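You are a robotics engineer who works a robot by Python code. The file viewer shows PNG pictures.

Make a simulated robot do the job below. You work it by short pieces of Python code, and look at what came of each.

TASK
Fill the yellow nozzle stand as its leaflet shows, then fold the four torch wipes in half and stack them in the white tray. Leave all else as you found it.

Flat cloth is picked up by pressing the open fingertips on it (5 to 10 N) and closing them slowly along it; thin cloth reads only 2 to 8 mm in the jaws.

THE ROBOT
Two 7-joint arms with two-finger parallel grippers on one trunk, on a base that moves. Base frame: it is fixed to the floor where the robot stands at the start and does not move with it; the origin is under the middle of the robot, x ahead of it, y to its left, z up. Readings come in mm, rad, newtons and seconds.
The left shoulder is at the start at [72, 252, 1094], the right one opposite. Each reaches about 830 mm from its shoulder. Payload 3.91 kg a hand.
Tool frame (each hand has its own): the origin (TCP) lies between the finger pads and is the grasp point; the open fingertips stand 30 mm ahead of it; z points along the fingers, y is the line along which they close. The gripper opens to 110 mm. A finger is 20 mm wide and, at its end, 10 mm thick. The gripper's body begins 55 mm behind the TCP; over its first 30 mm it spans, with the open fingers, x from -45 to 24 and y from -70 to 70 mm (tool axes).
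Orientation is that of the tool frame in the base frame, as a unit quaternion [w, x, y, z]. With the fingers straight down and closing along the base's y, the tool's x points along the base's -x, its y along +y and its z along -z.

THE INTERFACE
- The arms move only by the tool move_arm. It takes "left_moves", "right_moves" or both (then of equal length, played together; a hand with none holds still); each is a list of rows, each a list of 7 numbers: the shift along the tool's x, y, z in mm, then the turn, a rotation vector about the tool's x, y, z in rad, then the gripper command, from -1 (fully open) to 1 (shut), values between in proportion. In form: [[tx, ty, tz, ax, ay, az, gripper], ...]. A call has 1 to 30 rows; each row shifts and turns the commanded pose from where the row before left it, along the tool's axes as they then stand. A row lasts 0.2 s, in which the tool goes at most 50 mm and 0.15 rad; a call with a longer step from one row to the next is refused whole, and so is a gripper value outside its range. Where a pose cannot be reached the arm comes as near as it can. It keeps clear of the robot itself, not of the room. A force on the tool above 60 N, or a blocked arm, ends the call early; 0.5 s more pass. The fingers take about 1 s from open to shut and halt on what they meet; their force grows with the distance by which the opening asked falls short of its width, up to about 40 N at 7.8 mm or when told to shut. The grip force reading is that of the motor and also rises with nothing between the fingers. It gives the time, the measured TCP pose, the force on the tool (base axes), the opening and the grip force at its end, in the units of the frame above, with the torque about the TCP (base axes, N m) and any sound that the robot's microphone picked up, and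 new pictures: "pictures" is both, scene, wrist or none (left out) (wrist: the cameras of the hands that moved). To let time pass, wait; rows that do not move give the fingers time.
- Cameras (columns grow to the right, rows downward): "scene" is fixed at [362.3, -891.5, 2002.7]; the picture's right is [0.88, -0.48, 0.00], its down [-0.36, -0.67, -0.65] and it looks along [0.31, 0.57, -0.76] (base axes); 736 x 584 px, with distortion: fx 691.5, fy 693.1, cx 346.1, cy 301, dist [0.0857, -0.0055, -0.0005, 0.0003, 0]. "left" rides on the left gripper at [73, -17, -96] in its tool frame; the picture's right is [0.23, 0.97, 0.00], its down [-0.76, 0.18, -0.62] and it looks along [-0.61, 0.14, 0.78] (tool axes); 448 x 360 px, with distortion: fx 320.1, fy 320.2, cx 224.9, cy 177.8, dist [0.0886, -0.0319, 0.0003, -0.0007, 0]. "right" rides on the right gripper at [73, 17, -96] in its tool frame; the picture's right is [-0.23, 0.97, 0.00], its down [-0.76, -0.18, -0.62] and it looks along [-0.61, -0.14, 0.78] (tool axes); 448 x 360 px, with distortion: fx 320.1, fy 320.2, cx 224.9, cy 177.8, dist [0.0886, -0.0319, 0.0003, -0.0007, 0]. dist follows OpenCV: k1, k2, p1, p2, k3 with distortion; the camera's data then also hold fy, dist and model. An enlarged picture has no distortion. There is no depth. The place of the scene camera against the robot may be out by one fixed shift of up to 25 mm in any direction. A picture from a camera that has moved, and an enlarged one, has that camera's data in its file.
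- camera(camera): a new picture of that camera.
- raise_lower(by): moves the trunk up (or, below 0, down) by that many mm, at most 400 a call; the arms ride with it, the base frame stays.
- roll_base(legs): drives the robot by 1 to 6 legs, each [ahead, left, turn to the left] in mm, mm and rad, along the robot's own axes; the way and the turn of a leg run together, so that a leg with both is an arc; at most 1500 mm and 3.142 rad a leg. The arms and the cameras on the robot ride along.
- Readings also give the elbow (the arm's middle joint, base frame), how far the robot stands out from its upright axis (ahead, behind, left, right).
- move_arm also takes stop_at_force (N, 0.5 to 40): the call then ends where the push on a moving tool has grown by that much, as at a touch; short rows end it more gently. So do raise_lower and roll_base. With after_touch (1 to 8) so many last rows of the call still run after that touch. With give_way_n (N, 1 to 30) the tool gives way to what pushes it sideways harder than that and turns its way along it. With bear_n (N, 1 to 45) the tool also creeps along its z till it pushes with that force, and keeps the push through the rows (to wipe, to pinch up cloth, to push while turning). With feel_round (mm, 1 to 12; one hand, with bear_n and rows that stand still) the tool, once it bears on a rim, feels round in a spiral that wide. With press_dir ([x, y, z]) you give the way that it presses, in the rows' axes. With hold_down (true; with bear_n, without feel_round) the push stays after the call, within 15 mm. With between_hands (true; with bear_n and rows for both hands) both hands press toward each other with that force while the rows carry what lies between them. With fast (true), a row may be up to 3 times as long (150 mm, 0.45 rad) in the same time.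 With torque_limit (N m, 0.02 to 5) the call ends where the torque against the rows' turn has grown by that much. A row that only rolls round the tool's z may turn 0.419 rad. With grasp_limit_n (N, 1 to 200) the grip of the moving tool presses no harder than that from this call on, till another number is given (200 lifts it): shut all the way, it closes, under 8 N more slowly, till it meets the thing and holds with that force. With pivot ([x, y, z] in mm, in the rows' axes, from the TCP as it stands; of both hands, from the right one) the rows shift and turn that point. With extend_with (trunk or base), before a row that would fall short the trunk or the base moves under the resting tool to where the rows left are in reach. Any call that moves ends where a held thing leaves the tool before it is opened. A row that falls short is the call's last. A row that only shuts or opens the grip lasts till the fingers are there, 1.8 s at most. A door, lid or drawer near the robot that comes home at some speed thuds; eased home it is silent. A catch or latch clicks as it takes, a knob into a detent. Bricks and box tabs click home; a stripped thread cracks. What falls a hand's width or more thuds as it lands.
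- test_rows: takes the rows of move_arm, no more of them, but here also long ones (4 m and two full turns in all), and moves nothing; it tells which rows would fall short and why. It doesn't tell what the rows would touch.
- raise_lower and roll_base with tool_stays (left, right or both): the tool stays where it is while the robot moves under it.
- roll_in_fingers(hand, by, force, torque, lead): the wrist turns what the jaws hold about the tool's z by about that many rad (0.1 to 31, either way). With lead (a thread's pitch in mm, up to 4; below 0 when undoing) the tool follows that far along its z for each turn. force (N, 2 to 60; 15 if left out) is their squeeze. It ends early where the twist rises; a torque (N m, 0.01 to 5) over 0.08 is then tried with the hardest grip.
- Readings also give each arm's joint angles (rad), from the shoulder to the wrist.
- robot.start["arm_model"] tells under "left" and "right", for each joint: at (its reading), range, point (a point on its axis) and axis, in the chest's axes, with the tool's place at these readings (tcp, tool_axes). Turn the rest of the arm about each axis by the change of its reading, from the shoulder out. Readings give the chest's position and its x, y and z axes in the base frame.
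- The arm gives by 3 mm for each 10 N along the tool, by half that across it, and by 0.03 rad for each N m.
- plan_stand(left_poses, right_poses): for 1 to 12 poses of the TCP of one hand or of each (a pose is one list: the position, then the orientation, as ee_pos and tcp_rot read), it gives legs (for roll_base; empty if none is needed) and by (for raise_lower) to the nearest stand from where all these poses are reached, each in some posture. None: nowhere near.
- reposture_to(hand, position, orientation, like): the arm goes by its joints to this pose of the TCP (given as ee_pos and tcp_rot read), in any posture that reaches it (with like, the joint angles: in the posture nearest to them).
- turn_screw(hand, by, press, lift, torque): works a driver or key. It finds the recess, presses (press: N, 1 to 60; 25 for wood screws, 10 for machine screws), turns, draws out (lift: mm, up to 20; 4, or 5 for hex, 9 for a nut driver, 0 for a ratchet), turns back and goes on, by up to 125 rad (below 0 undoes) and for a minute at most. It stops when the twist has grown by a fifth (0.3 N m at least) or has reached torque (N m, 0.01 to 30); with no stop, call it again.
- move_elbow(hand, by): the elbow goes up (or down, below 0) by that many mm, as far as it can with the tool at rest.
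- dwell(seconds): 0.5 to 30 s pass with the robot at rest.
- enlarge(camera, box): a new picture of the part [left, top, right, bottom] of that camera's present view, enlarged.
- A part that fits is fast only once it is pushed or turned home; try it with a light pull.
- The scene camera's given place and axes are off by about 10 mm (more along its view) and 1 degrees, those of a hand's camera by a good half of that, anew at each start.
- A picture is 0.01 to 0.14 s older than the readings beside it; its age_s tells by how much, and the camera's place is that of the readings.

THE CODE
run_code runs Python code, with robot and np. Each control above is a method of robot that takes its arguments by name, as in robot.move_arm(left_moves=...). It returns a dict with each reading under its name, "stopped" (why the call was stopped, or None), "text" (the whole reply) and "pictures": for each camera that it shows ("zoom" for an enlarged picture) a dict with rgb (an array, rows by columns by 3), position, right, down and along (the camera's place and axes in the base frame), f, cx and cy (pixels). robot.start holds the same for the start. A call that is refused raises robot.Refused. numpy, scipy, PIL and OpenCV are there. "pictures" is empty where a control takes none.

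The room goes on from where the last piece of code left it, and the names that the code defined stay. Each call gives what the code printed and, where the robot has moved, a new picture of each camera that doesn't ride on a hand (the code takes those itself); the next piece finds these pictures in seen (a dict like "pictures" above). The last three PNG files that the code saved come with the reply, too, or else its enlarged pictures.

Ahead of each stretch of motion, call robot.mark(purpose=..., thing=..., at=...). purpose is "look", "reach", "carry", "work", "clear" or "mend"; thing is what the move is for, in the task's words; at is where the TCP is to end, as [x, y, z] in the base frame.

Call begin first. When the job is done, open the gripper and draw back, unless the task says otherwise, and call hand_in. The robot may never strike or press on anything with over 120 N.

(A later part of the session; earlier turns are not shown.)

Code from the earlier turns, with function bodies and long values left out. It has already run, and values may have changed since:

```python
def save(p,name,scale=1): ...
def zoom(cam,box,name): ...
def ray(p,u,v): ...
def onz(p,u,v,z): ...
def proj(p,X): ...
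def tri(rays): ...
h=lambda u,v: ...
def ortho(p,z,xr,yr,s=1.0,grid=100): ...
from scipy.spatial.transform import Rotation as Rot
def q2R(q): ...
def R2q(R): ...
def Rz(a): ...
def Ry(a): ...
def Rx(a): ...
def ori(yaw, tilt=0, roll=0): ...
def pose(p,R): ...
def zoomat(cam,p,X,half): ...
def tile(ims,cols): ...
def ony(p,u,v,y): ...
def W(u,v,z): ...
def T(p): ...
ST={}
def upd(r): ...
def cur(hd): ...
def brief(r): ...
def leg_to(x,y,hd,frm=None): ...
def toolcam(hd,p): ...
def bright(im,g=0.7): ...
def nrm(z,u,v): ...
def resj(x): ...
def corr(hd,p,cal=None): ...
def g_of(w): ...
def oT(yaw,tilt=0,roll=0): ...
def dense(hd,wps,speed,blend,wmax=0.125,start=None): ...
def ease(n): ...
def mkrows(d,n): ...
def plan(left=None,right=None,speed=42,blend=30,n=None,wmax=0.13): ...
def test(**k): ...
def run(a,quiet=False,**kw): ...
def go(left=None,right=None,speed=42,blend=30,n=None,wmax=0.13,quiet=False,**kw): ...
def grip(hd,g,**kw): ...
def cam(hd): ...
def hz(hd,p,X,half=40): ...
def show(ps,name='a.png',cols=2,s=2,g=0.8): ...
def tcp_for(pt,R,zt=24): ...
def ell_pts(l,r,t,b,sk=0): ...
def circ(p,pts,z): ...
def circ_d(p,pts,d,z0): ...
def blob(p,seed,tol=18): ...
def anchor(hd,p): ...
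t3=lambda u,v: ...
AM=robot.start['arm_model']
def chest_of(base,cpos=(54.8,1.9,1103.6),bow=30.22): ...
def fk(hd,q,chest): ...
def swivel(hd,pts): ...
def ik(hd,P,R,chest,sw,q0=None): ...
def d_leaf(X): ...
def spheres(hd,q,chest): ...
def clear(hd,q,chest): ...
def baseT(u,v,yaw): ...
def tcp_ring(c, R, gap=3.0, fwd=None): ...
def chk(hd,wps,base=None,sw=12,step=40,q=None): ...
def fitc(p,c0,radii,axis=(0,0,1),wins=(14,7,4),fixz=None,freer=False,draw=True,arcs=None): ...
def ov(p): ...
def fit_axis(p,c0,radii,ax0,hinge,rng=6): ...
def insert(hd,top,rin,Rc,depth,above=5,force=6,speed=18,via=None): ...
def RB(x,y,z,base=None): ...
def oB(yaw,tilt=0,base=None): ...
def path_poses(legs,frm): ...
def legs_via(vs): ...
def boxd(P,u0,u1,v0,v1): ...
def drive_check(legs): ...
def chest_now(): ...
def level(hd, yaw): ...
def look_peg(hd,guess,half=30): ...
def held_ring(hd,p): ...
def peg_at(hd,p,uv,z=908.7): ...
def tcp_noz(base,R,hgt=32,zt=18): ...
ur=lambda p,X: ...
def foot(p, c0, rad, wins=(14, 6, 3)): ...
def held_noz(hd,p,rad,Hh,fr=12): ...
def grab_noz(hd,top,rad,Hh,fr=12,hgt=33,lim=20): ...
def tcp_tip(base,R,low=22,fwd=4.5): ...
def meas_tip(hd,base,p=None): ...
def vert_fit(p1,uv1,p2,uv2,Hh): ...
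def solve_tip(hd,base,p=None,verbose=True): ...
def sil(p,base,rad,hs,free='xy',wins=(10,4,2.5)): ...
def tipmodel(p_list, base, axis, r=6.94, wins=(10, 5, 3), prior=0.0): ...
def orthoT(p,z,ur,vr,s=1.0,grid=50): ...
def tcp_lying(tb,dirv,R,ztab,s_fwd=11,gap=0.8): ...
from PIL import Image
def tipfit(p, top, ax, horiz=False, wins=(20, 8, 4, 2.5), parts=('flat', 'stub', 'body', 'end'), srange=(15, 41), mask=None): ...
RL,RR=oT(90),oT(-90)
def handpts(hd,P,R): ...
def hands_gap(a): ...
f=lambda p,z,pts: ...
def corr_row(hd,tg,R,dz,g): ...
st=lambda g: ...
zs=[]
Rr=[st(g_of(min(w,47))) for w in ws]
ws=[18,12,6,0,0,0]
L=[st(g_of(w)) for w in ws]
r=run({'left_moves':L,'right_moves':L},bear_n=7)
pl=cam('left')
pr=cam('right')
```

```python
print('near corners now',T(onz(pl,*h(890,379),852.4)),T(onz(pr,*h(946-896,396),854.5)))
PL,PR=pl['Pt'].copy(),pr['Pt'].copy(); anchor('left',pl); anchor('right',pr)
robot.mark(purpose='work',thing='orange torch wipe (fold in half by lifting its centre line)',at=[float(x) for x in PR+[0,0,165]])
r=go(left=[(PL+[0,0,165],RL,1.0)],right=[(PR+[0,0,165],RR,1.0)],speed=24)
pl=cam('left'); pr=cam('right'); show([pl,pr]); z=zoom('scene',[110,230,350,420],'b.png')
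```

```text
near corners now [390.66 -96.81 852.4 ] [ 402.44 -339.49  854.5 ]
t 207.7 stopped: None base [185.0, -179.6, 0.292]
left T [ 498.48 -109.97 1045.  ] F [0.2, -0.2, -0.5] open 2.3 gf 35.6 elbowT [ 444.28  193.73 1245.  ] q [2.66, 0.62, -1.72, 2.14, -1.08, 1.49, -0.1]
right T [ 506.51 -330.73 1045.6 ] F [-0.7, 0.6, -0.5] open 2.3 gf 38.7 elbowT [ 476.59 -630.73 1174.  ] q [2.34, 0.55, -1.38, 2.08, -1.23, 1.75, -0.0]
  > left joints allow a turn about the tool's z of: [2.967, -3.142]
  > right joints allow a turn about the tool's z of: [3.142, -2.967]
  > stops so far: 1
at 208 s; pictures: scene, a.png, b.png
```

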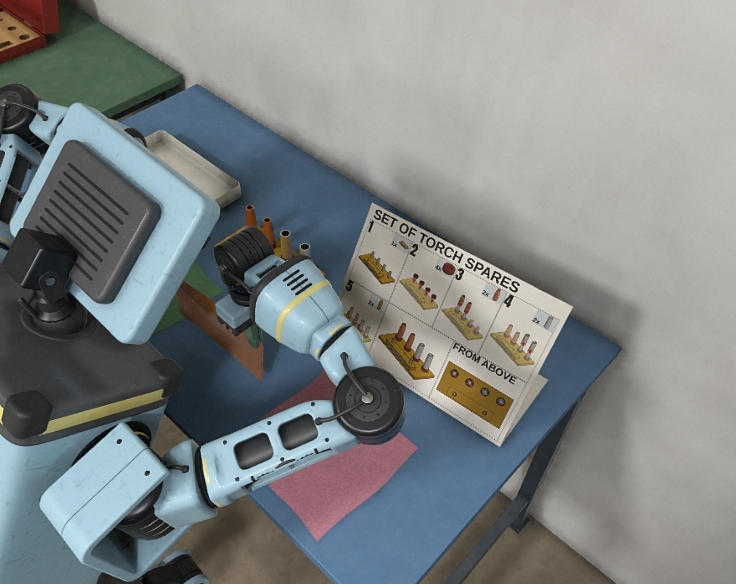

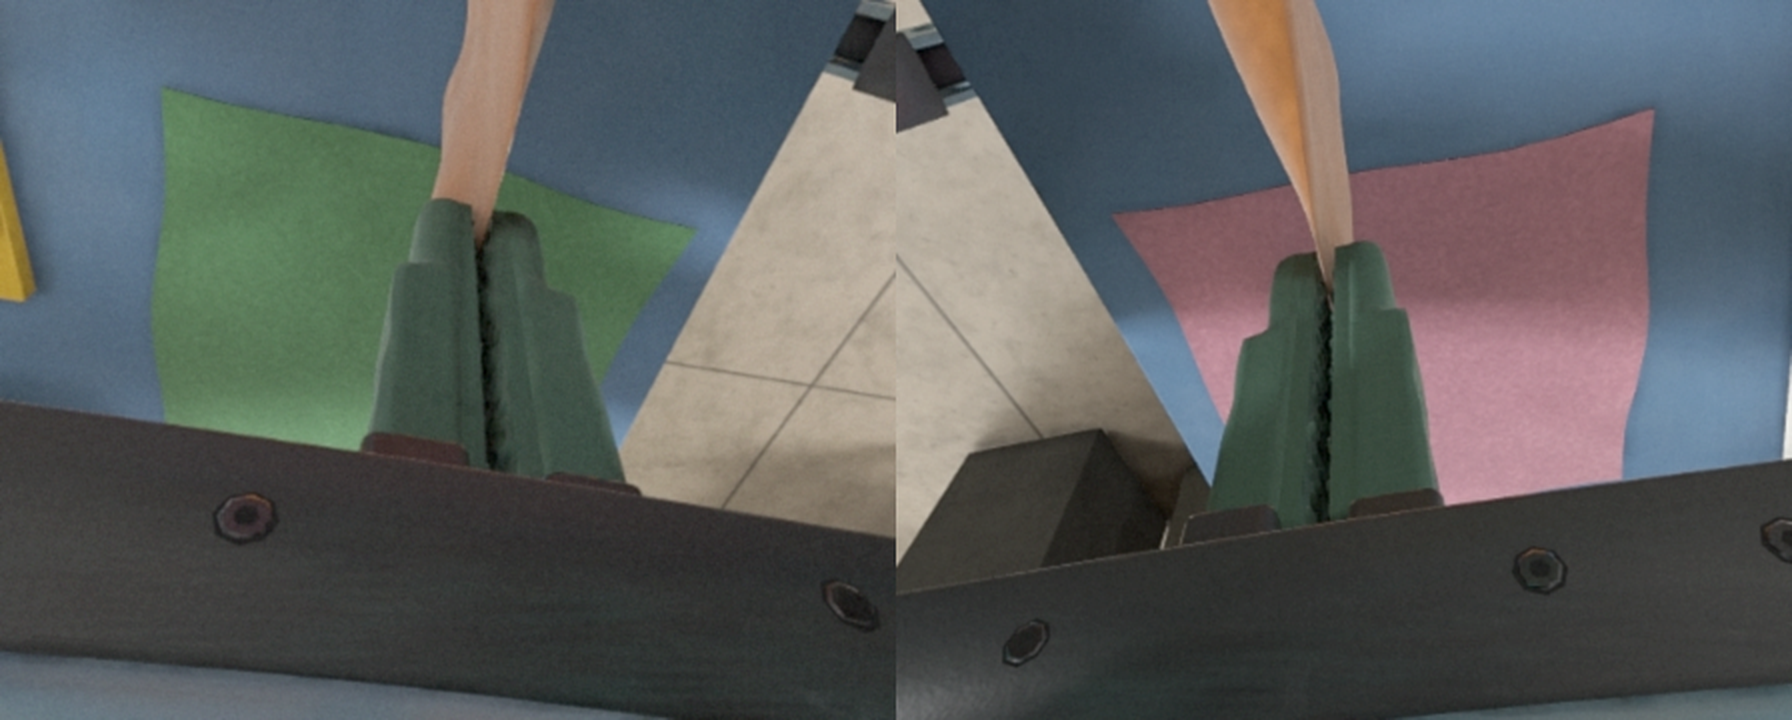

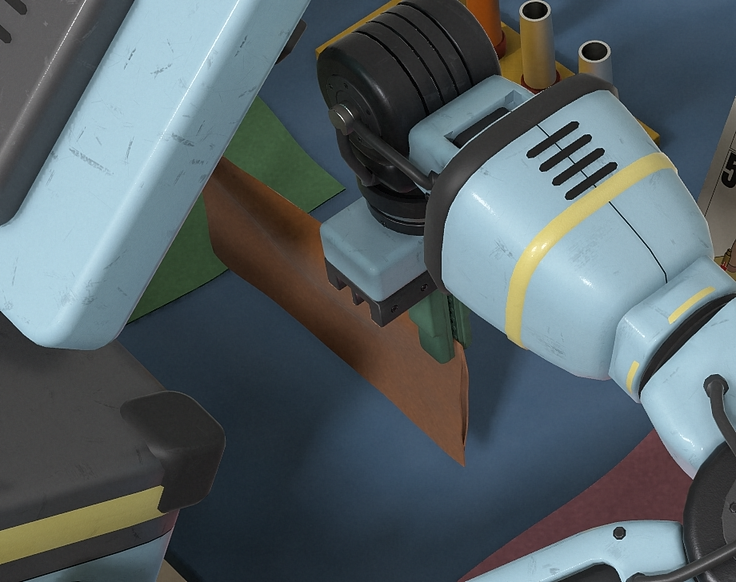

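```python
z=zoom('scene',[240,340,290,390],'b.png')
ps=robot.camera(camera='scene')['pictures']['scene']
print('corner',T(onz(ps,262,379,910)))
for q,zz in(((183,73),800),((183,73),900),((57,30),850),((45,45),850),((0,120),800)): print(q,zz,T(onz(ps,*q,zz)))
def Rlay(hd,t): return Rot.from_rotvec(W(0,-1,0)*np.radians(t)).as_matrix()@(RL if hd=='left' else RR)
print(T(Rlay('left',25)[:,2]))
for b in((170,240,0),(180,200,0),(170,310,0),(150,240,0)):
    c=chest_of(baseT(*b)); print('base',b)
    for nm,u,v,zz,t in(('tray0',838,309,1040,5),('tray1',835,309,990,8),('tray2',705,309,890,25),('yel',501,352,882,0),('yelup',501,352,1045,0),('grn',498,66,882,0),('grnup',498,66,1045,0)):
        o=[]
        for hd,s in(('left',1),('right',-1)):
            q,e=ik(hd,W(u,v+s*112,zz),Rlay(hd,t),c,20,ST[hd+'_joint angles']); o.append((round(e),np.round(q,2).tolist()))
        print('  ',nm,*o)
print(AM['left']['range'])
```

```text
corner [ 500.27 -331.78  910.  ]
(183, 73) 800 [1140.64  767.8   800.  ]
(183, 73) 900 [1052.1   624.19  900.  ]
(57, 30) 850 [ 966.96 1164.99  850.  ]
(45, 45) 850 [ 892.78 1112.38  850.  ]
(0, 120) 800 [623.98 934.46 800.  ]
[ 0.42 -0.   -0.91]
base (170, 240, 0)
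   tray0 (0, [2.47, 0.3, -1.9, 0.93, -1.21, 1.54, -0.99]) (0, [2.4, -0.06, -1.83, 0.59, -1.23, 1.61, -0.94])
   tray1 (0, [2.42, 0.37, -1.92, 1.1, -1.28, 1.4, -0.9]) (0, [2.36, 0.04, -1.85, 0.84, -1.29, 1.45, -0.81])
   tray2 (0, [2.41, 0.7, -2.05, 2.02, -1.93, 1.13, -0.14]) (0, [2.33, 0.32, -1.93, 1.84, -1.89, 1.23, 0.04])
   yel (8, [2.58, 0.92, -2.19, 2.46, -1.55, 1.21, -0.13]) (0, [2.36, 0.19, -1.87, 2.14, -1.47, 1.23, 0.32])
   yelup (0, [2.92, 0.97, -1.93, 2.37, -1.02, 1.5, -0.27]) (0, [2.61, 0.26, -1.58, 2.04, -1.07, 1.46, 0.18])
   grn (0, [2.34, -0.0, -1.83, 1.96, -1.43, 1.24, 0.34]) (9, [2.82, 1.14, -2.47, 2.46, -1.55, 1.22, -0.38])
   grnup (0, [2.58, 0.06, -1.55, 1.86, -1.1, 1.49, 0.22]) (0, [2.92, 1.21, -1.92, 2.38, -1.08, 1.67, -0.43])
base (180, 200, 0)
   tray0 (0, [2.5, 0.41, -1.94, 1.03, -1.2, 1.52, -1.01]) (0, [2.39, -0.17, -1.81, 0.49, -1.23, 1.62, -0.92])
   tray1 (0, [2.45, 0.48, -1.95, 1.19, -1.28, 1.38, -0.92]) (0, [2.35, -0.05, -1.83, 0.78, -1.3, 1.47, -0.77])
   tray2 (0, [2.45, 0.82, -2.1, 2.08, -1.94, 1.1, -0.2]) (0, [2.31, 0.22, -1.91, 1.79, -1.88, 1.25, 0.09])
   yel (17, [2.7, 1.06, -2.34, 2.46, -1.54, 1.22, -0.29]) (0, [2.35, 0.06, -1.84, 2.05, -1.45, 1.24, 0.37])
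   yelup (0, [2.92, 1.13, -1.91, 2.41, -1.04, 1.61, -0.34]) (0, [2.59, 0.13, -1.55, 1.96, -1.09, 1.47, 0.23])
   grn (0, [2.36, 0.1, -1.84, 2.1, -1.47, 1.23, 0.38]) (20, [2.64, 1.01, -2.27, 2.46, -1.53, 1.22, -0.23])
   grnup (0, [2.59, 0.18, -1.55, 2.0, -1.08, 1.47, 0.24]) (0, [2.92, 1.09, -1.9, 2.42, -1.03, 1.57, -0.3])
base (170, 310, 0)
   tray0 (0, [2.44, 0.14, -1.86, 0.81, -1.22, 1.57, -0.93]) (0, [2.44, 0.15, -1.86, 0.82, -1.21, 1.56, -0.94])
   tray1 (0, [2.39, 0.21, -1.88, 1.0, -1.29, 1.42, -0.83]) (0, [2.39, 0.23, -1.88, 1.01, -1.29, 1.42, -0.83])
   tray2 (0, [2.36, 0.51, -1.98, 1.95, -1.92, 1.18, -0.03]) (0, [2.36, 0.52, -1.98, 1.96, -1.92, 1.18, -0.03])
   yel (0, [2.46, 0.68, -2.03, 2.44, -1.55, 1.21, 0.11]) (0, [2.4, 0.41, -1.92, 2.3, -1.52, 1.22, 0.26])
   yelup (0, [2.81, 0.74, -1.8, 2.32, -1.01, 1.43, -0.09]) (0, [2.67, 0.48, -1.64, 2.2, -1.04, 1.45, 0.09])
   grn (0, [2.32, -0.2, -1.8, 1.72, -1.39, 1.27, 0.3]) (0, [2.92, 1.49, -2.5, 2.44, -1.62, 1.45, -0.65])
   grnup (0, [2.56, -0.15, -1.53, 1.62, -1.12, 1.52, 0.2]) (1, [2.92, 1.42, -1.91, 2.32, -1.15, 1.84, -0.64])
base (150, 240, 0)
   tray0 (0, [2.43, 0.22, -1.9, 0.74, -1.21, 1.57, -1.09]) (5, [2.34, -0.24, -1.82, 0.19, -1.27, 1.66, -1.15])
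   tray1 (0, [2.39, 0.31, -1.92, 0.95, -1.27, 1.42, -0.98]) (0, [2.33, -0.05, -1.86, 0.62, -1.28, 1.48, -0.93])
   tray2 (0, [2.39, 0.68, -2.03, 1.95, -1.91, 1.11, -0.19]) (0, [2.32, 0.31, -1.93, 1.76, -1.87, 1.2, -0.03])
   yel (0, [2.57, 0.92, -2.18, 2.43, -1.55, 1.21, -0.16]) (0, [2.36, 0.2, -1.87, 2.08, -1.46, 1.23, 0.25])
   yelup (0, [2.92, 0.94, -1.97, 2.31, -1.04, 1.49, -0.32]) (0, [2.6, 0.26, -1.6, 1.99, -1.08, 1.47, 0.12])
   grn (0, [2.34, 0.01, -1.84, 1.91, -1.42, 1.25, 0.27]) (0, [2.79, 1.12, -2.43, 2.43, -1.55, 1.21, -0.39])
   grnup (0, [2.57, 0.07, -1.57, 1.81, -1.1, 1.49, 0.16]) (0, [2.92, 1.17, -1.96, 2.32, -1.1, 1.64, -0.47])
[[-1.15192, 2.96706], [-0.40143, 2.56563], [-2.56563, 2.56563], [0.03491, 2.51327], [-2.86234, 2.86234], [-2.00713, 2.00713], [-3.00197, 3.00197]]
at 208 s; pictures: b.png
```

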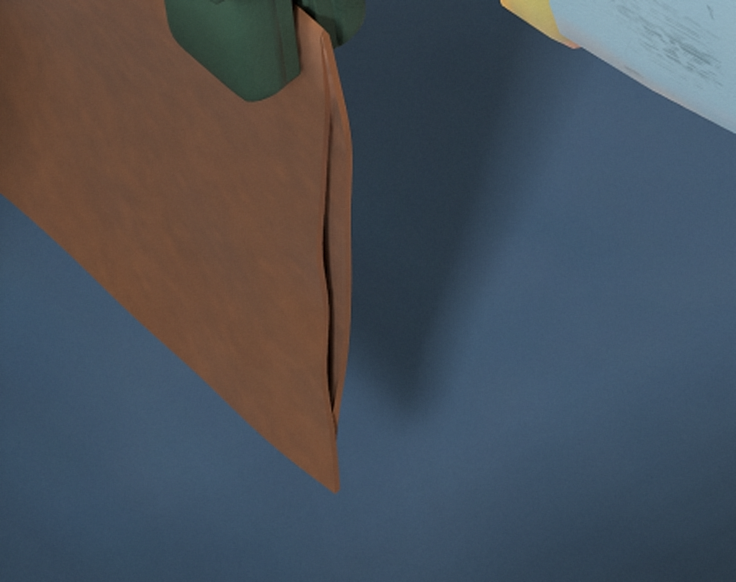

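```python
legs=legs_via([(158,255,0)]); print(legs,drive_check(legs))
robot.mark(purpose='carry',thing='folded orange torch wipe to the white tray',at=[float(x) for x in W(705,197,893)])
r=upd(robot.roll_base(legs=legs)); brief(r)
pl=cam('left'); pr=cam('right'); show([pl,pr]); print(T(np.r_[ST['robot x, y, heading'][:2],0]))
```

```text
[[32.30578508581795, 482.39515814470195, 0.015177948351002057]] {'table': 77, 'leg': 123, 'cab': 781, 'leaf': 223, 'wall': 472}
t 213.1 stopped: None base [71.1, 292.8, 0.307]
left T [ 531.19  377.45 1044.6 ] F [0.1, 0.0, -0.2] open 2.3 gf 34.9 elbowT [ 473.13  680.91 1244.  ] q [2.66, 0.62, -1.72, 2.14, -1.08, 1.49, -0.1]
right T [ 542.06  157.05 1045.9 ] F [-0.9, -0.1, -0.2] open 2.3 gf 38.6 elbowT [ 516.99 -143.23 1173.9 ] q [2.34, 0.55, -1.38, 2.08, -1.23, 1.75, -0.0]
  > stops so far: 1
[156.31 257.6    0.  ]
at 214 s; pictures: scene, a.png
```

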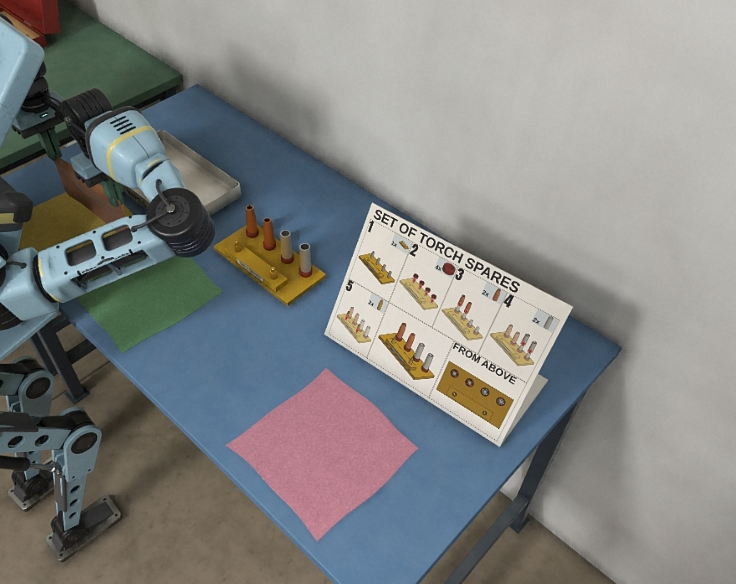

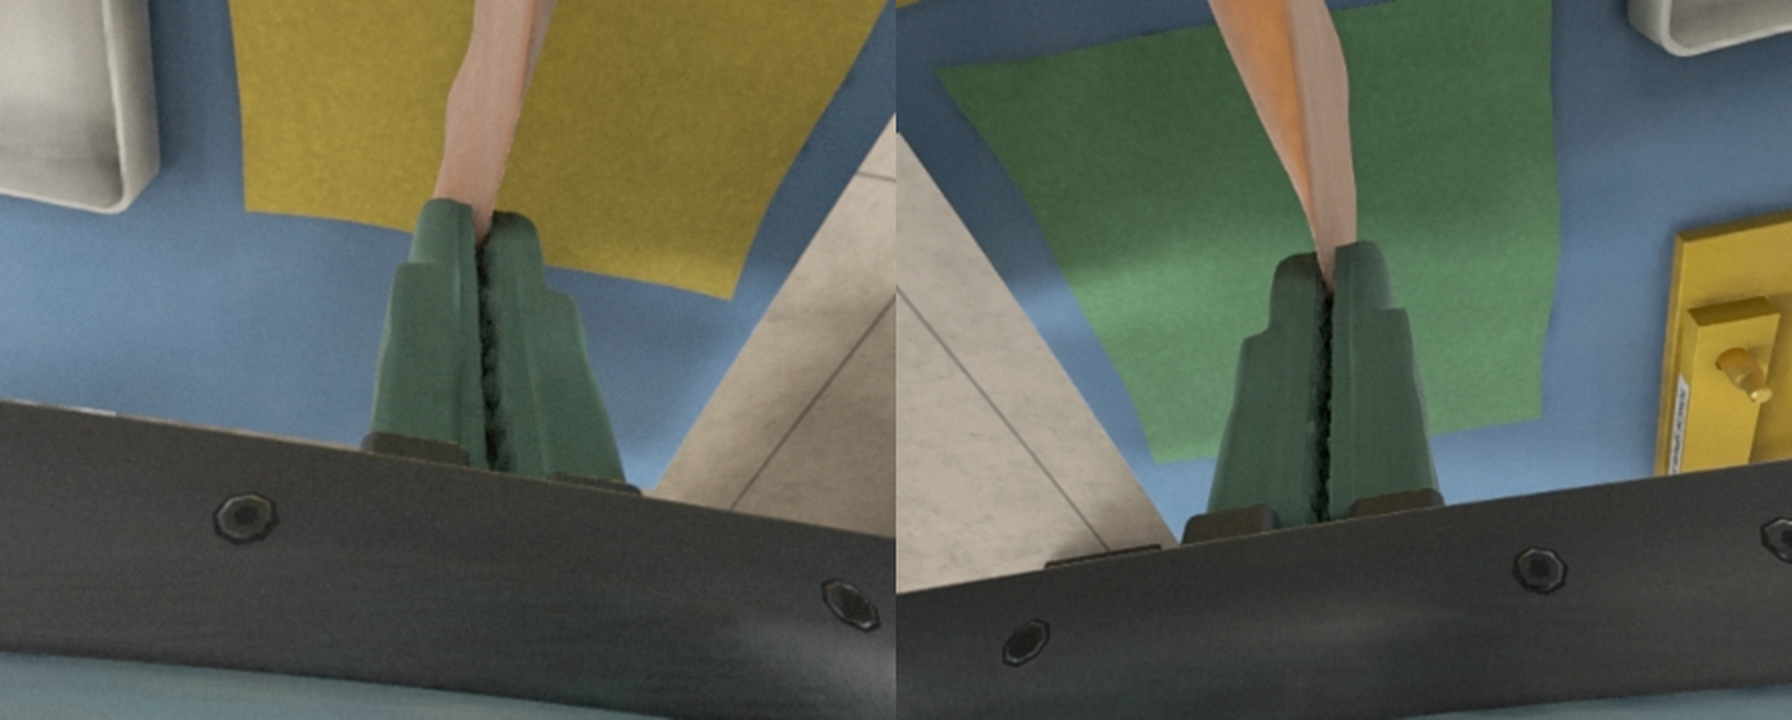

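```python
Image.fromarray(np.hstack([orthoT(pl,891,(560,760),(330,530),3.0),orthoT(pr,893,(560,760),(60,260),3.0)])).save('a.png')
print('yellow left',f(pl,852.4,[(245,211),(731,300)]))
print('green',f(pr,854.5,[(937-896,69),(1155-896,463),(1540-896,417)]))
print(T(pl['Pt']),T(pr['Pt']))
```

```text
yellow left [array([615.85, 469.16, 852.4 ]), array([364.75, 464.15, 852.4 ])]
green [array([382.08, 194.52, 854.5 ]), array([372.17, -49.73, 854.5 ]), array([620.38, -62.39, 854.5 ])]
[ 533.96  377.94 1044.4 ] [ 543.2   158.29 1045.91]
at 214 s; pictures: a.png
```

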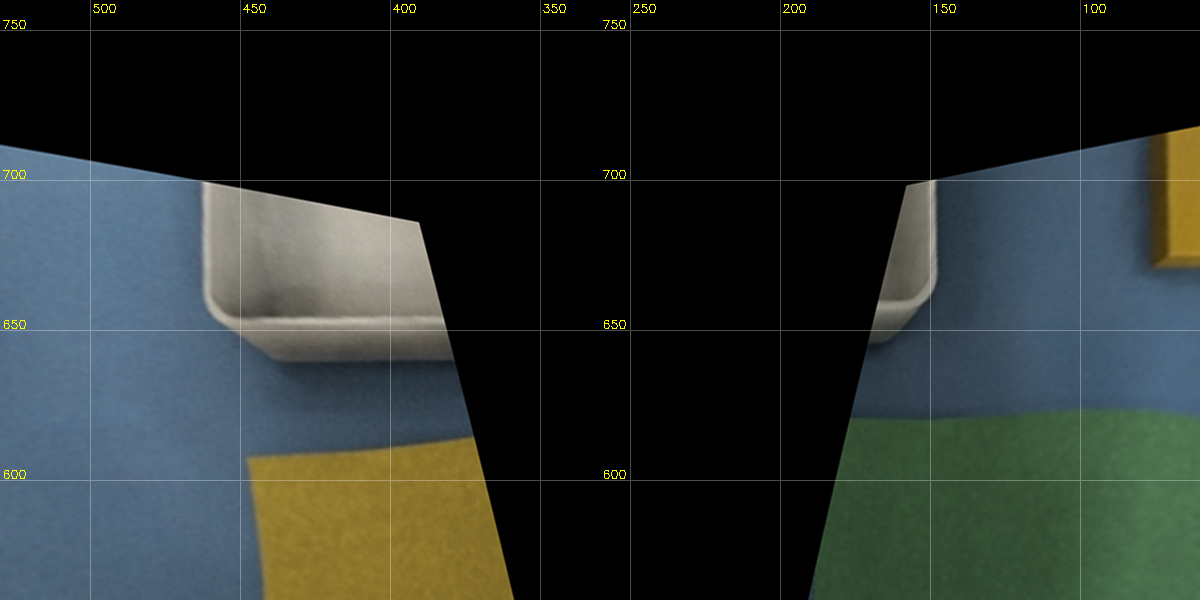

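```python
anchor('left',pl); anchor('right',pr)
FL={'left':855.0,'right':857.0}; VV={'left':415.0,'right':195.0}; DU={'left':0.,'right':6.}
def laywp(hd,pts):
    return [(W(u+DU[hd],VV[hd],FL[hd]+hg)-30*Rlay(hd,t)[:,2],Rlay(hd,t),g) for u,hg,t,g in pts]
def both(pts): return dict(left=laywp('left',pts),right=laywp('right',pts))
pts=[(700,165,5,1.),(822,160,10,1.)]
test(**both(pts+[(828,108,12,1.),(714,12,30,1.)]))
a=plan(**both(pts),speed=34); print(hands_gap(a))
r=run(a); pl=cam('left'); pr=cam('right'); show([pl,pr])
Image.fromarray(np.hstack([orthoT(pl,890,(630,880),(330,500),3.0),orthoT(pr,892,(630,880),(110,280),3.0)])).save('b.png')
```

```text
14 rows: every row is in reach
[18, 18, 18, 18, 18, 18, 18, 18, 18, 18, 18]
t 216.6 stopped: None base [71.1, 293.1, 0.307]
left T [ 814.72  414.66 1044.1 ] F [0.8, -2.2, -0.7] open 2.3 gf 35.6 elbowT [ 533.17  595.67 1201.1 ] q [2.45, 0.34, -1.8, 1.09, -1.34, 1.5, -0.85]
right T [ 822.69  195.07 1046.7 ] F [-1.2, 2.8, 0.0] open 2.3 gf 38.8 elbowT [ 554.74    5.52 1166.9 ] q [2.3, 0.09, -1.49, 0.85, -1.6, 1.65, -0.81]
  > left joints allow a turn about the tool's z of: [2.094, -4.014]
  > right joints allow a turn about the tool's z of: [3.84, -2.094]
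  > stops so far: 1
at 217 s; pictures: scene, a.png, b.png
```

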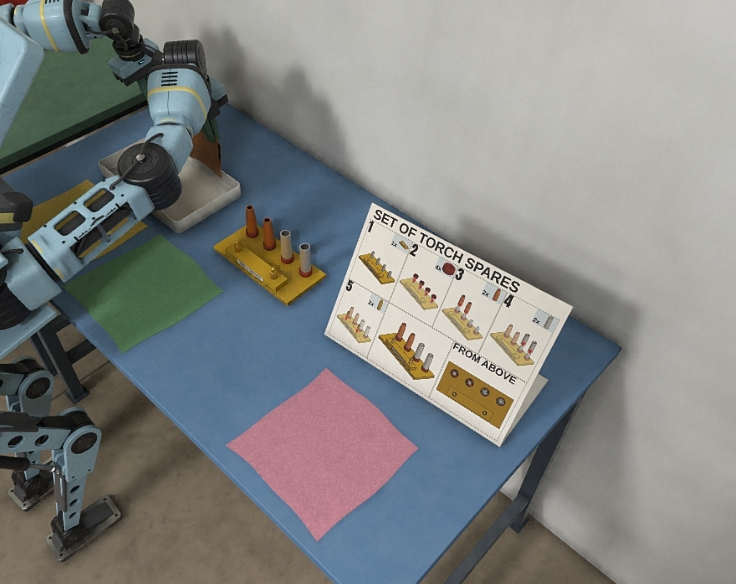

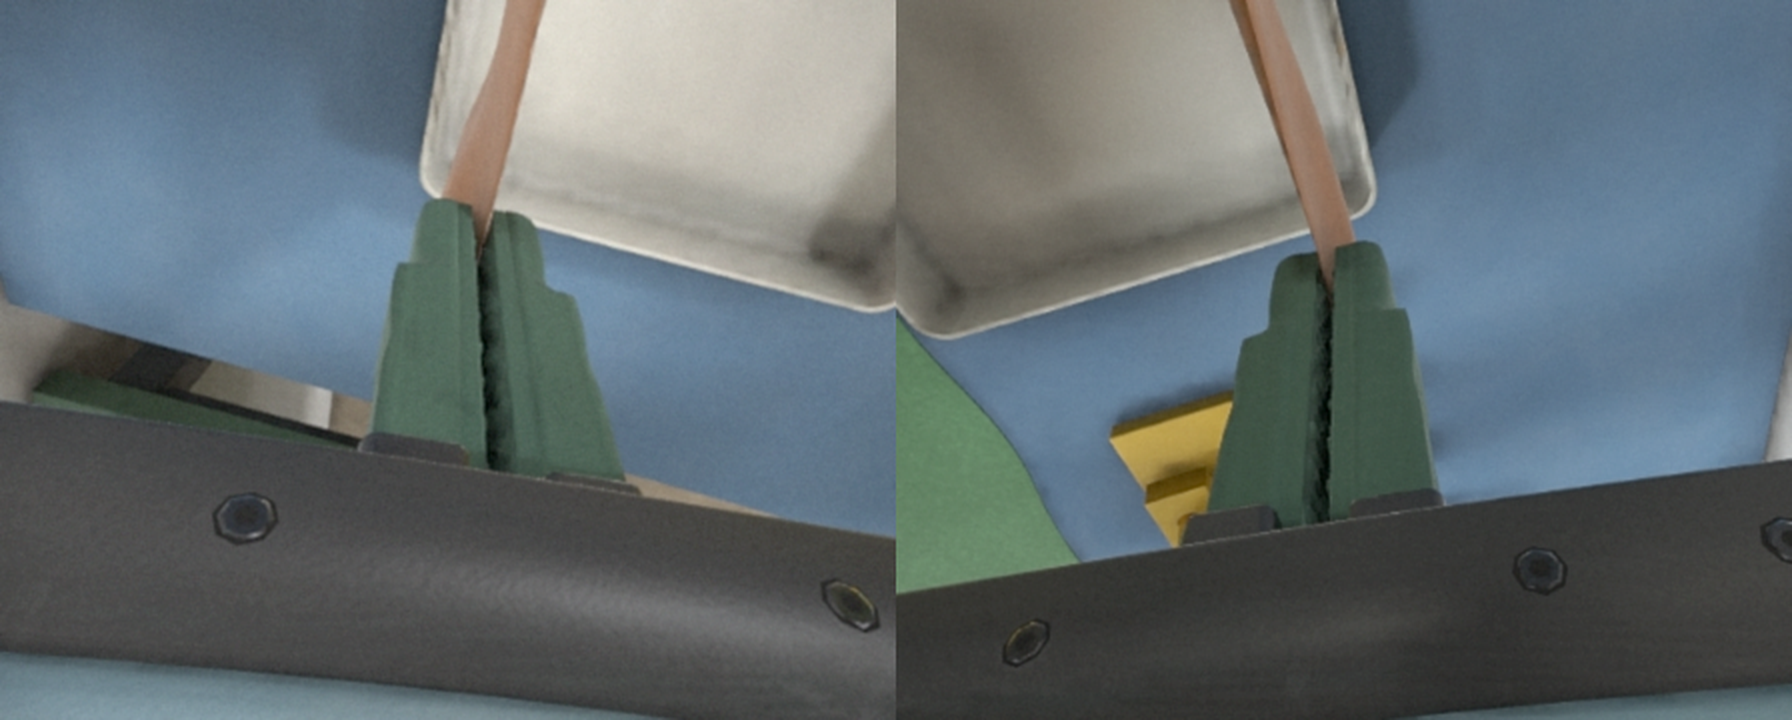

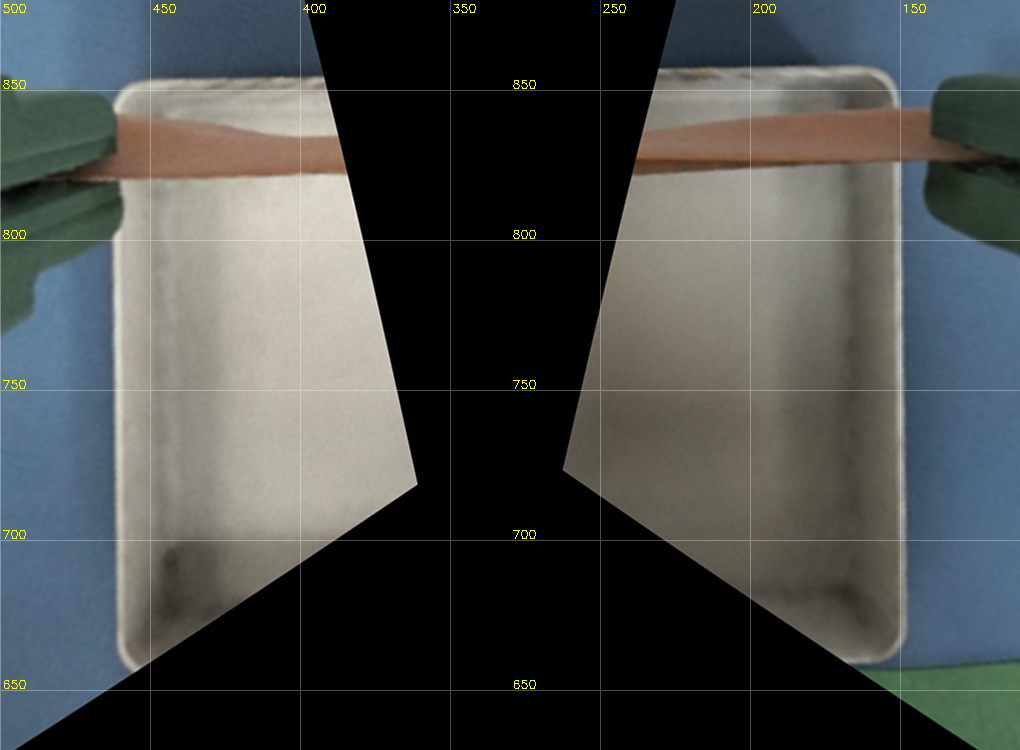

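```python
anchor('left',pl); anchor('right',pr)
VV={'left':414.0,'right':196.0}; DU={'left':0.,'right':5.}
pts=[(828,125,11,1.),(824,106,12,1.),(808,93,15,1.),(786,72,19,1.),(764,52,23,1.)]
r=go(**both(pts),speed=16,blend=10)
pl=cam('left'); pr=cam('right'); show([pl,pr]); z=zoom('scene',[110,110,270,237],'b.png')
```

```text
t 219.9 stopped: None base [71.1, 293.0, 0.307]
left T [749.46 413.65 935.  ] F [0.9, -1.2, -0.5] open 2.3 gf 35.5 elbowT [ 511.91  667.56 1175.1 ] q [2.41, 0.57, -1.94, 1.74, -1.72, 1.17, -0.35]
right T [755.6  194.22 936.8 ] F [-0.7, 2.7, -1.1] open 2.3 gf 38.4 elbowT [ 549.54  -82.95 1118.9 ] q [2.18, 0.36, -1.63, 1.59, -1.87, 1.41, -0.31]
  > left joints allow a turn about the tool's z of: [2.618, -3.316]
  > right joints allow a turn about the tool's z of: [3.84, -2.618]
  > stops so far: 1
at 220 s; pictures: scene, a.png, b.png
```

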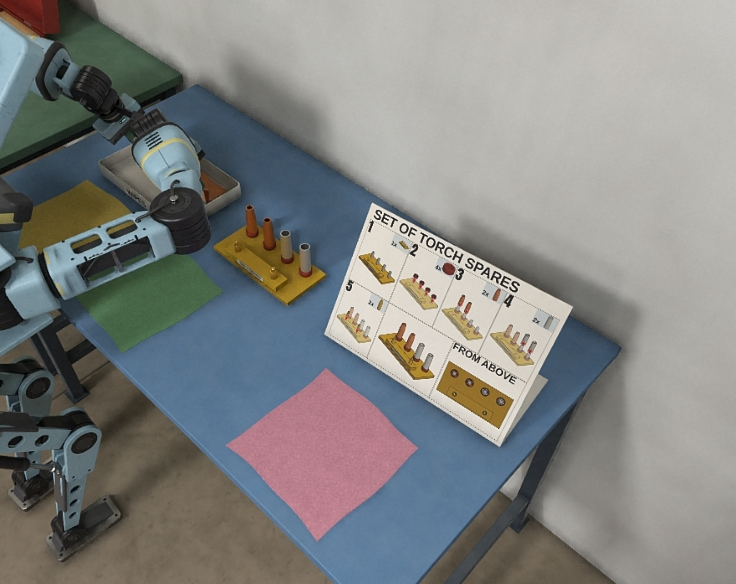

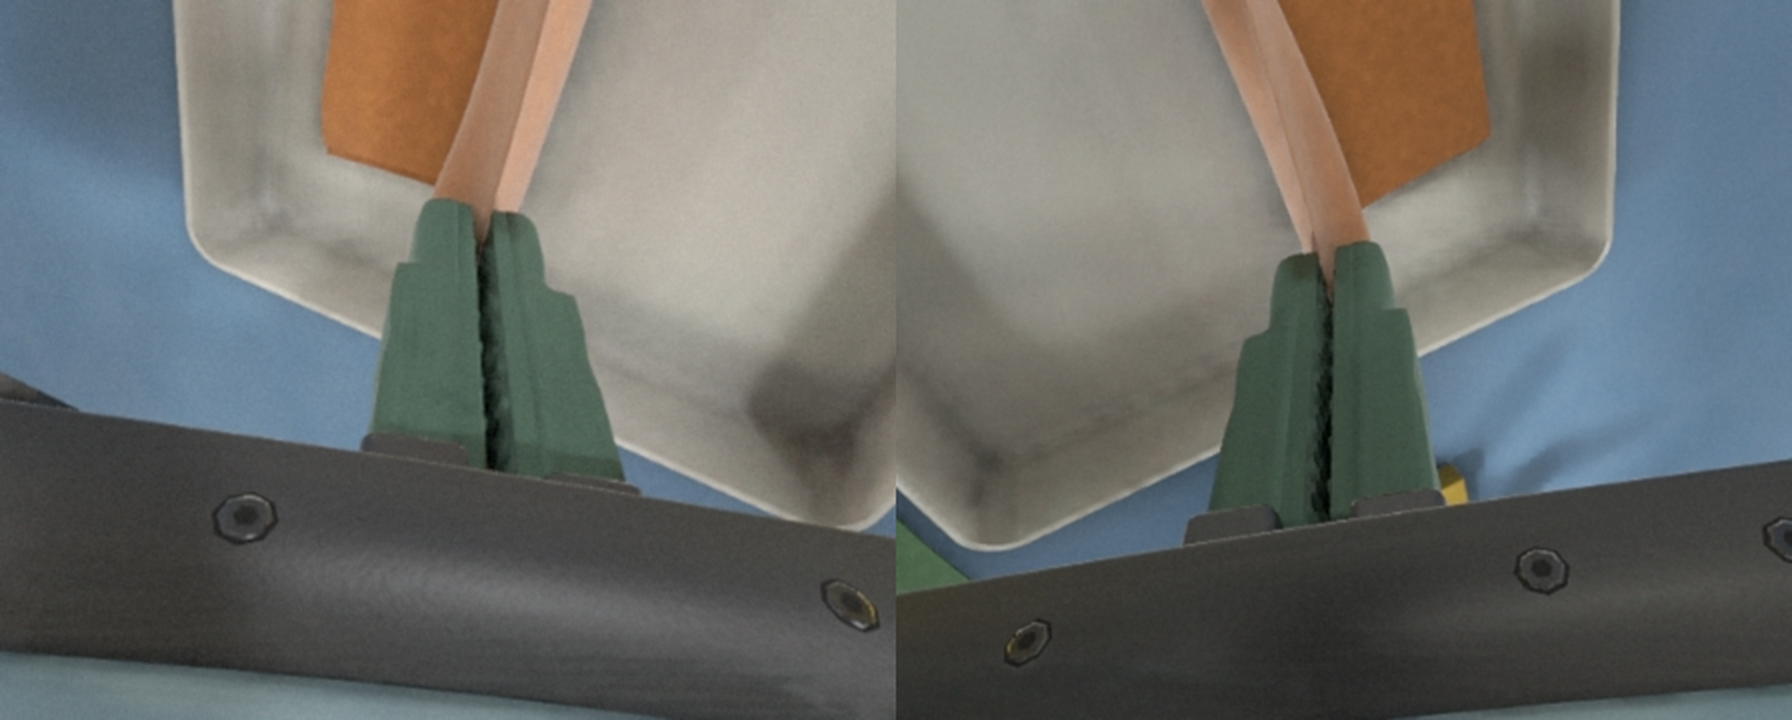

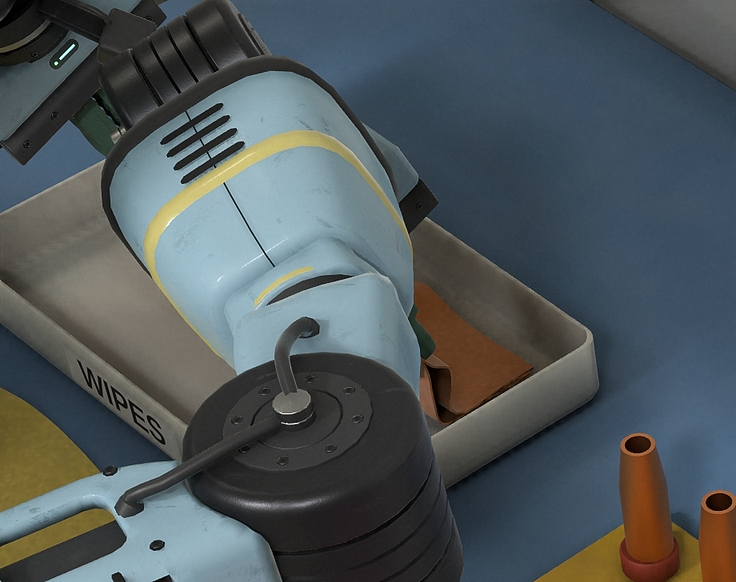

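```python
print(f(pl,857,[(325,150),(332,2),(435,184)]),f(pr,859,[(1488-896,140),(1472-896,2),(1365-896,207)]))
print(T(pl['Pt']+30*pl['Rt'][:,2]),T(pr['Pt']+30*pr['Rt'][:,2]))
zl=hz('left',pl,onz(pl,*h(325,150),857),30); zr=hz('right',pr,onz(pr,*h(1488-896,140),859),30); show([zl,zr])
Image.fromarray(np.hstack([orthoT(pl,890,(630,880),(330,500),3.0),orthoT(pr,892,(630,880),(110,280),3.0)])).save('b.png')
```

```text
[array([828.72, 429.51, 857.  ]), array([830.98, 389.72, 857.  ]), array([791.73, 426.25, 857.  ])] [array([839.34, 190.4 , 859.  ]), array([837.89, 229.14, 859.  ]), array([795.24, 185.49, 859.  ])]
[763.75 413.79 907.96] [767.94 194.9  909.06]
at 220 s; pictures: a.png, b.png
```

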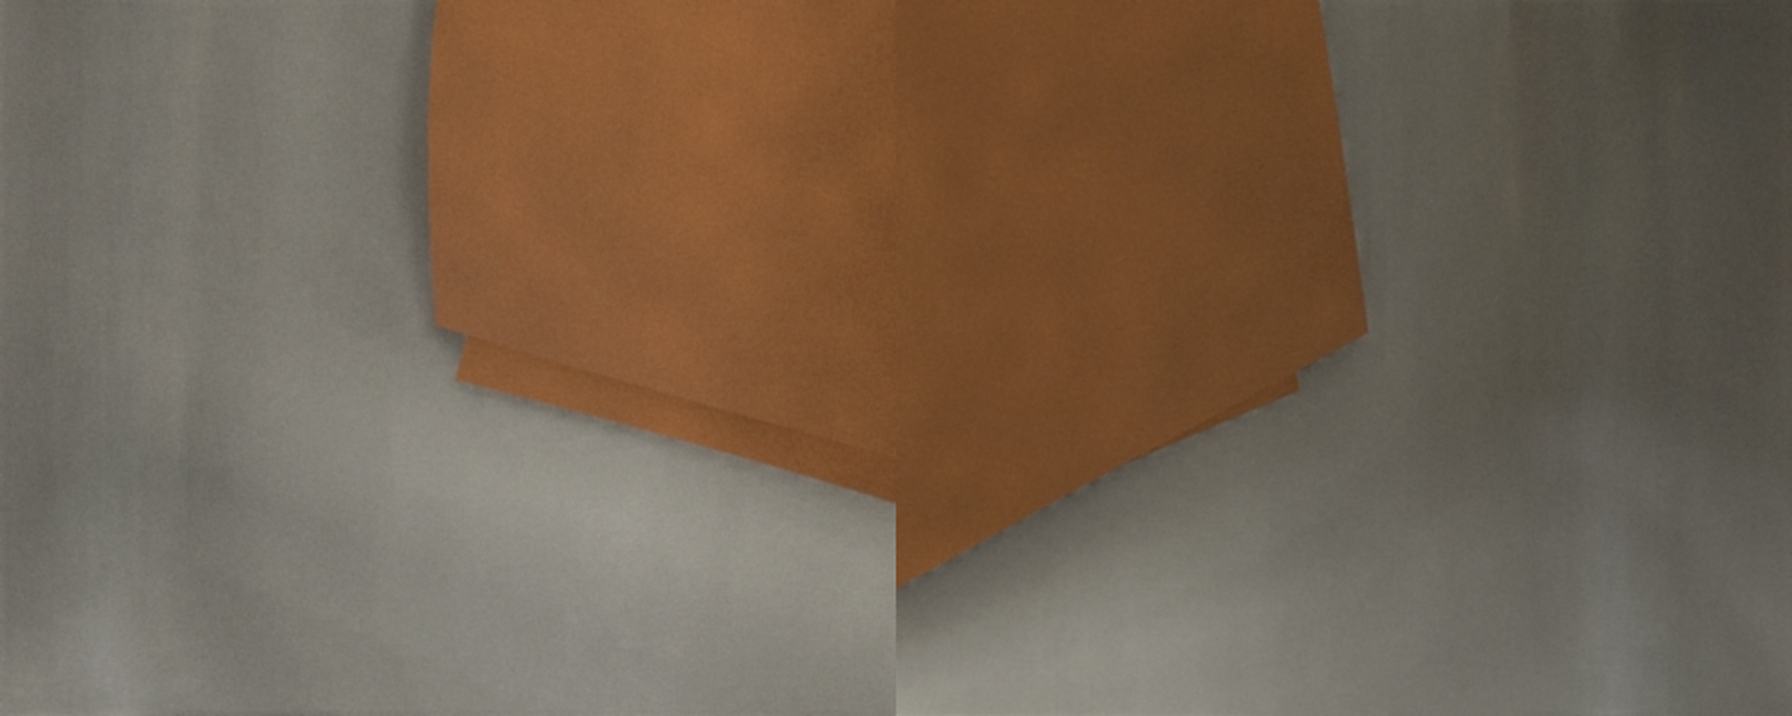

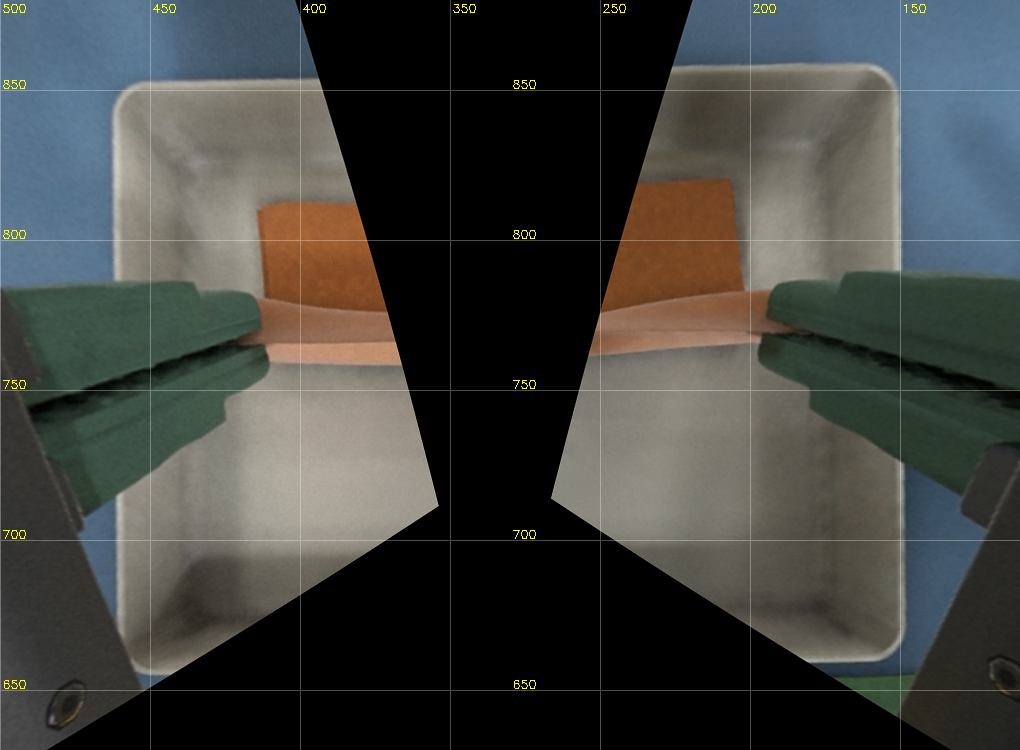

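```python
anchor('left',pl); anchor('right',pr)
pts=[(738,30,27,1.),(713,13,30,1.)]
r=go(**both(pts),speed=16,blend=10)
pl=cam('left'); pr=cam('right'); p1=(pl,pr); anchor('left',pl); anchor('right',pr)
if not r['stopped']:
    robot.mark(purpose='clear',thing='folded orange torch wipe',at=[float(x) for x in W(680,196,965)])
    r=run({'left_moves':[st(g_of(16))],'right_moves':[st(g_of(16))]},quiet=True)
    pl=cam('left'); pr=cam('right'); p2=(pl,pr)
    show([*p1,*p2])
```

```text
t 221.6 stopped: None base [71.1, 293.0, 0.307]
left T [694.77 414.21 893.  ] F [0.4, -0.3, -0.5] open 2.3 gf 35.7 elbowT [ 502.34  690.64 1157.  ] q [2.36, 0.65, -2.01, 2.04, -2.06, 1.16, -0.03]
right T [703.02 195.16 895.7 ] F [-0.3, 1.9, -1.3] open 2.3 gf 38.7 elbowT [ 544.21 -103.39 1099.1 ] q [2.12, 0.43, -1.71, 1.89, -2.12, 1.41, -0.03]
  > left joints allow a turn about the tool's z of: [3.142, -3.84]
  > right joints allow a turn about the tool's z of: [3.665, -3.142]
  > stops so far: 1
at 222 s; pictures: scene, a.png
```

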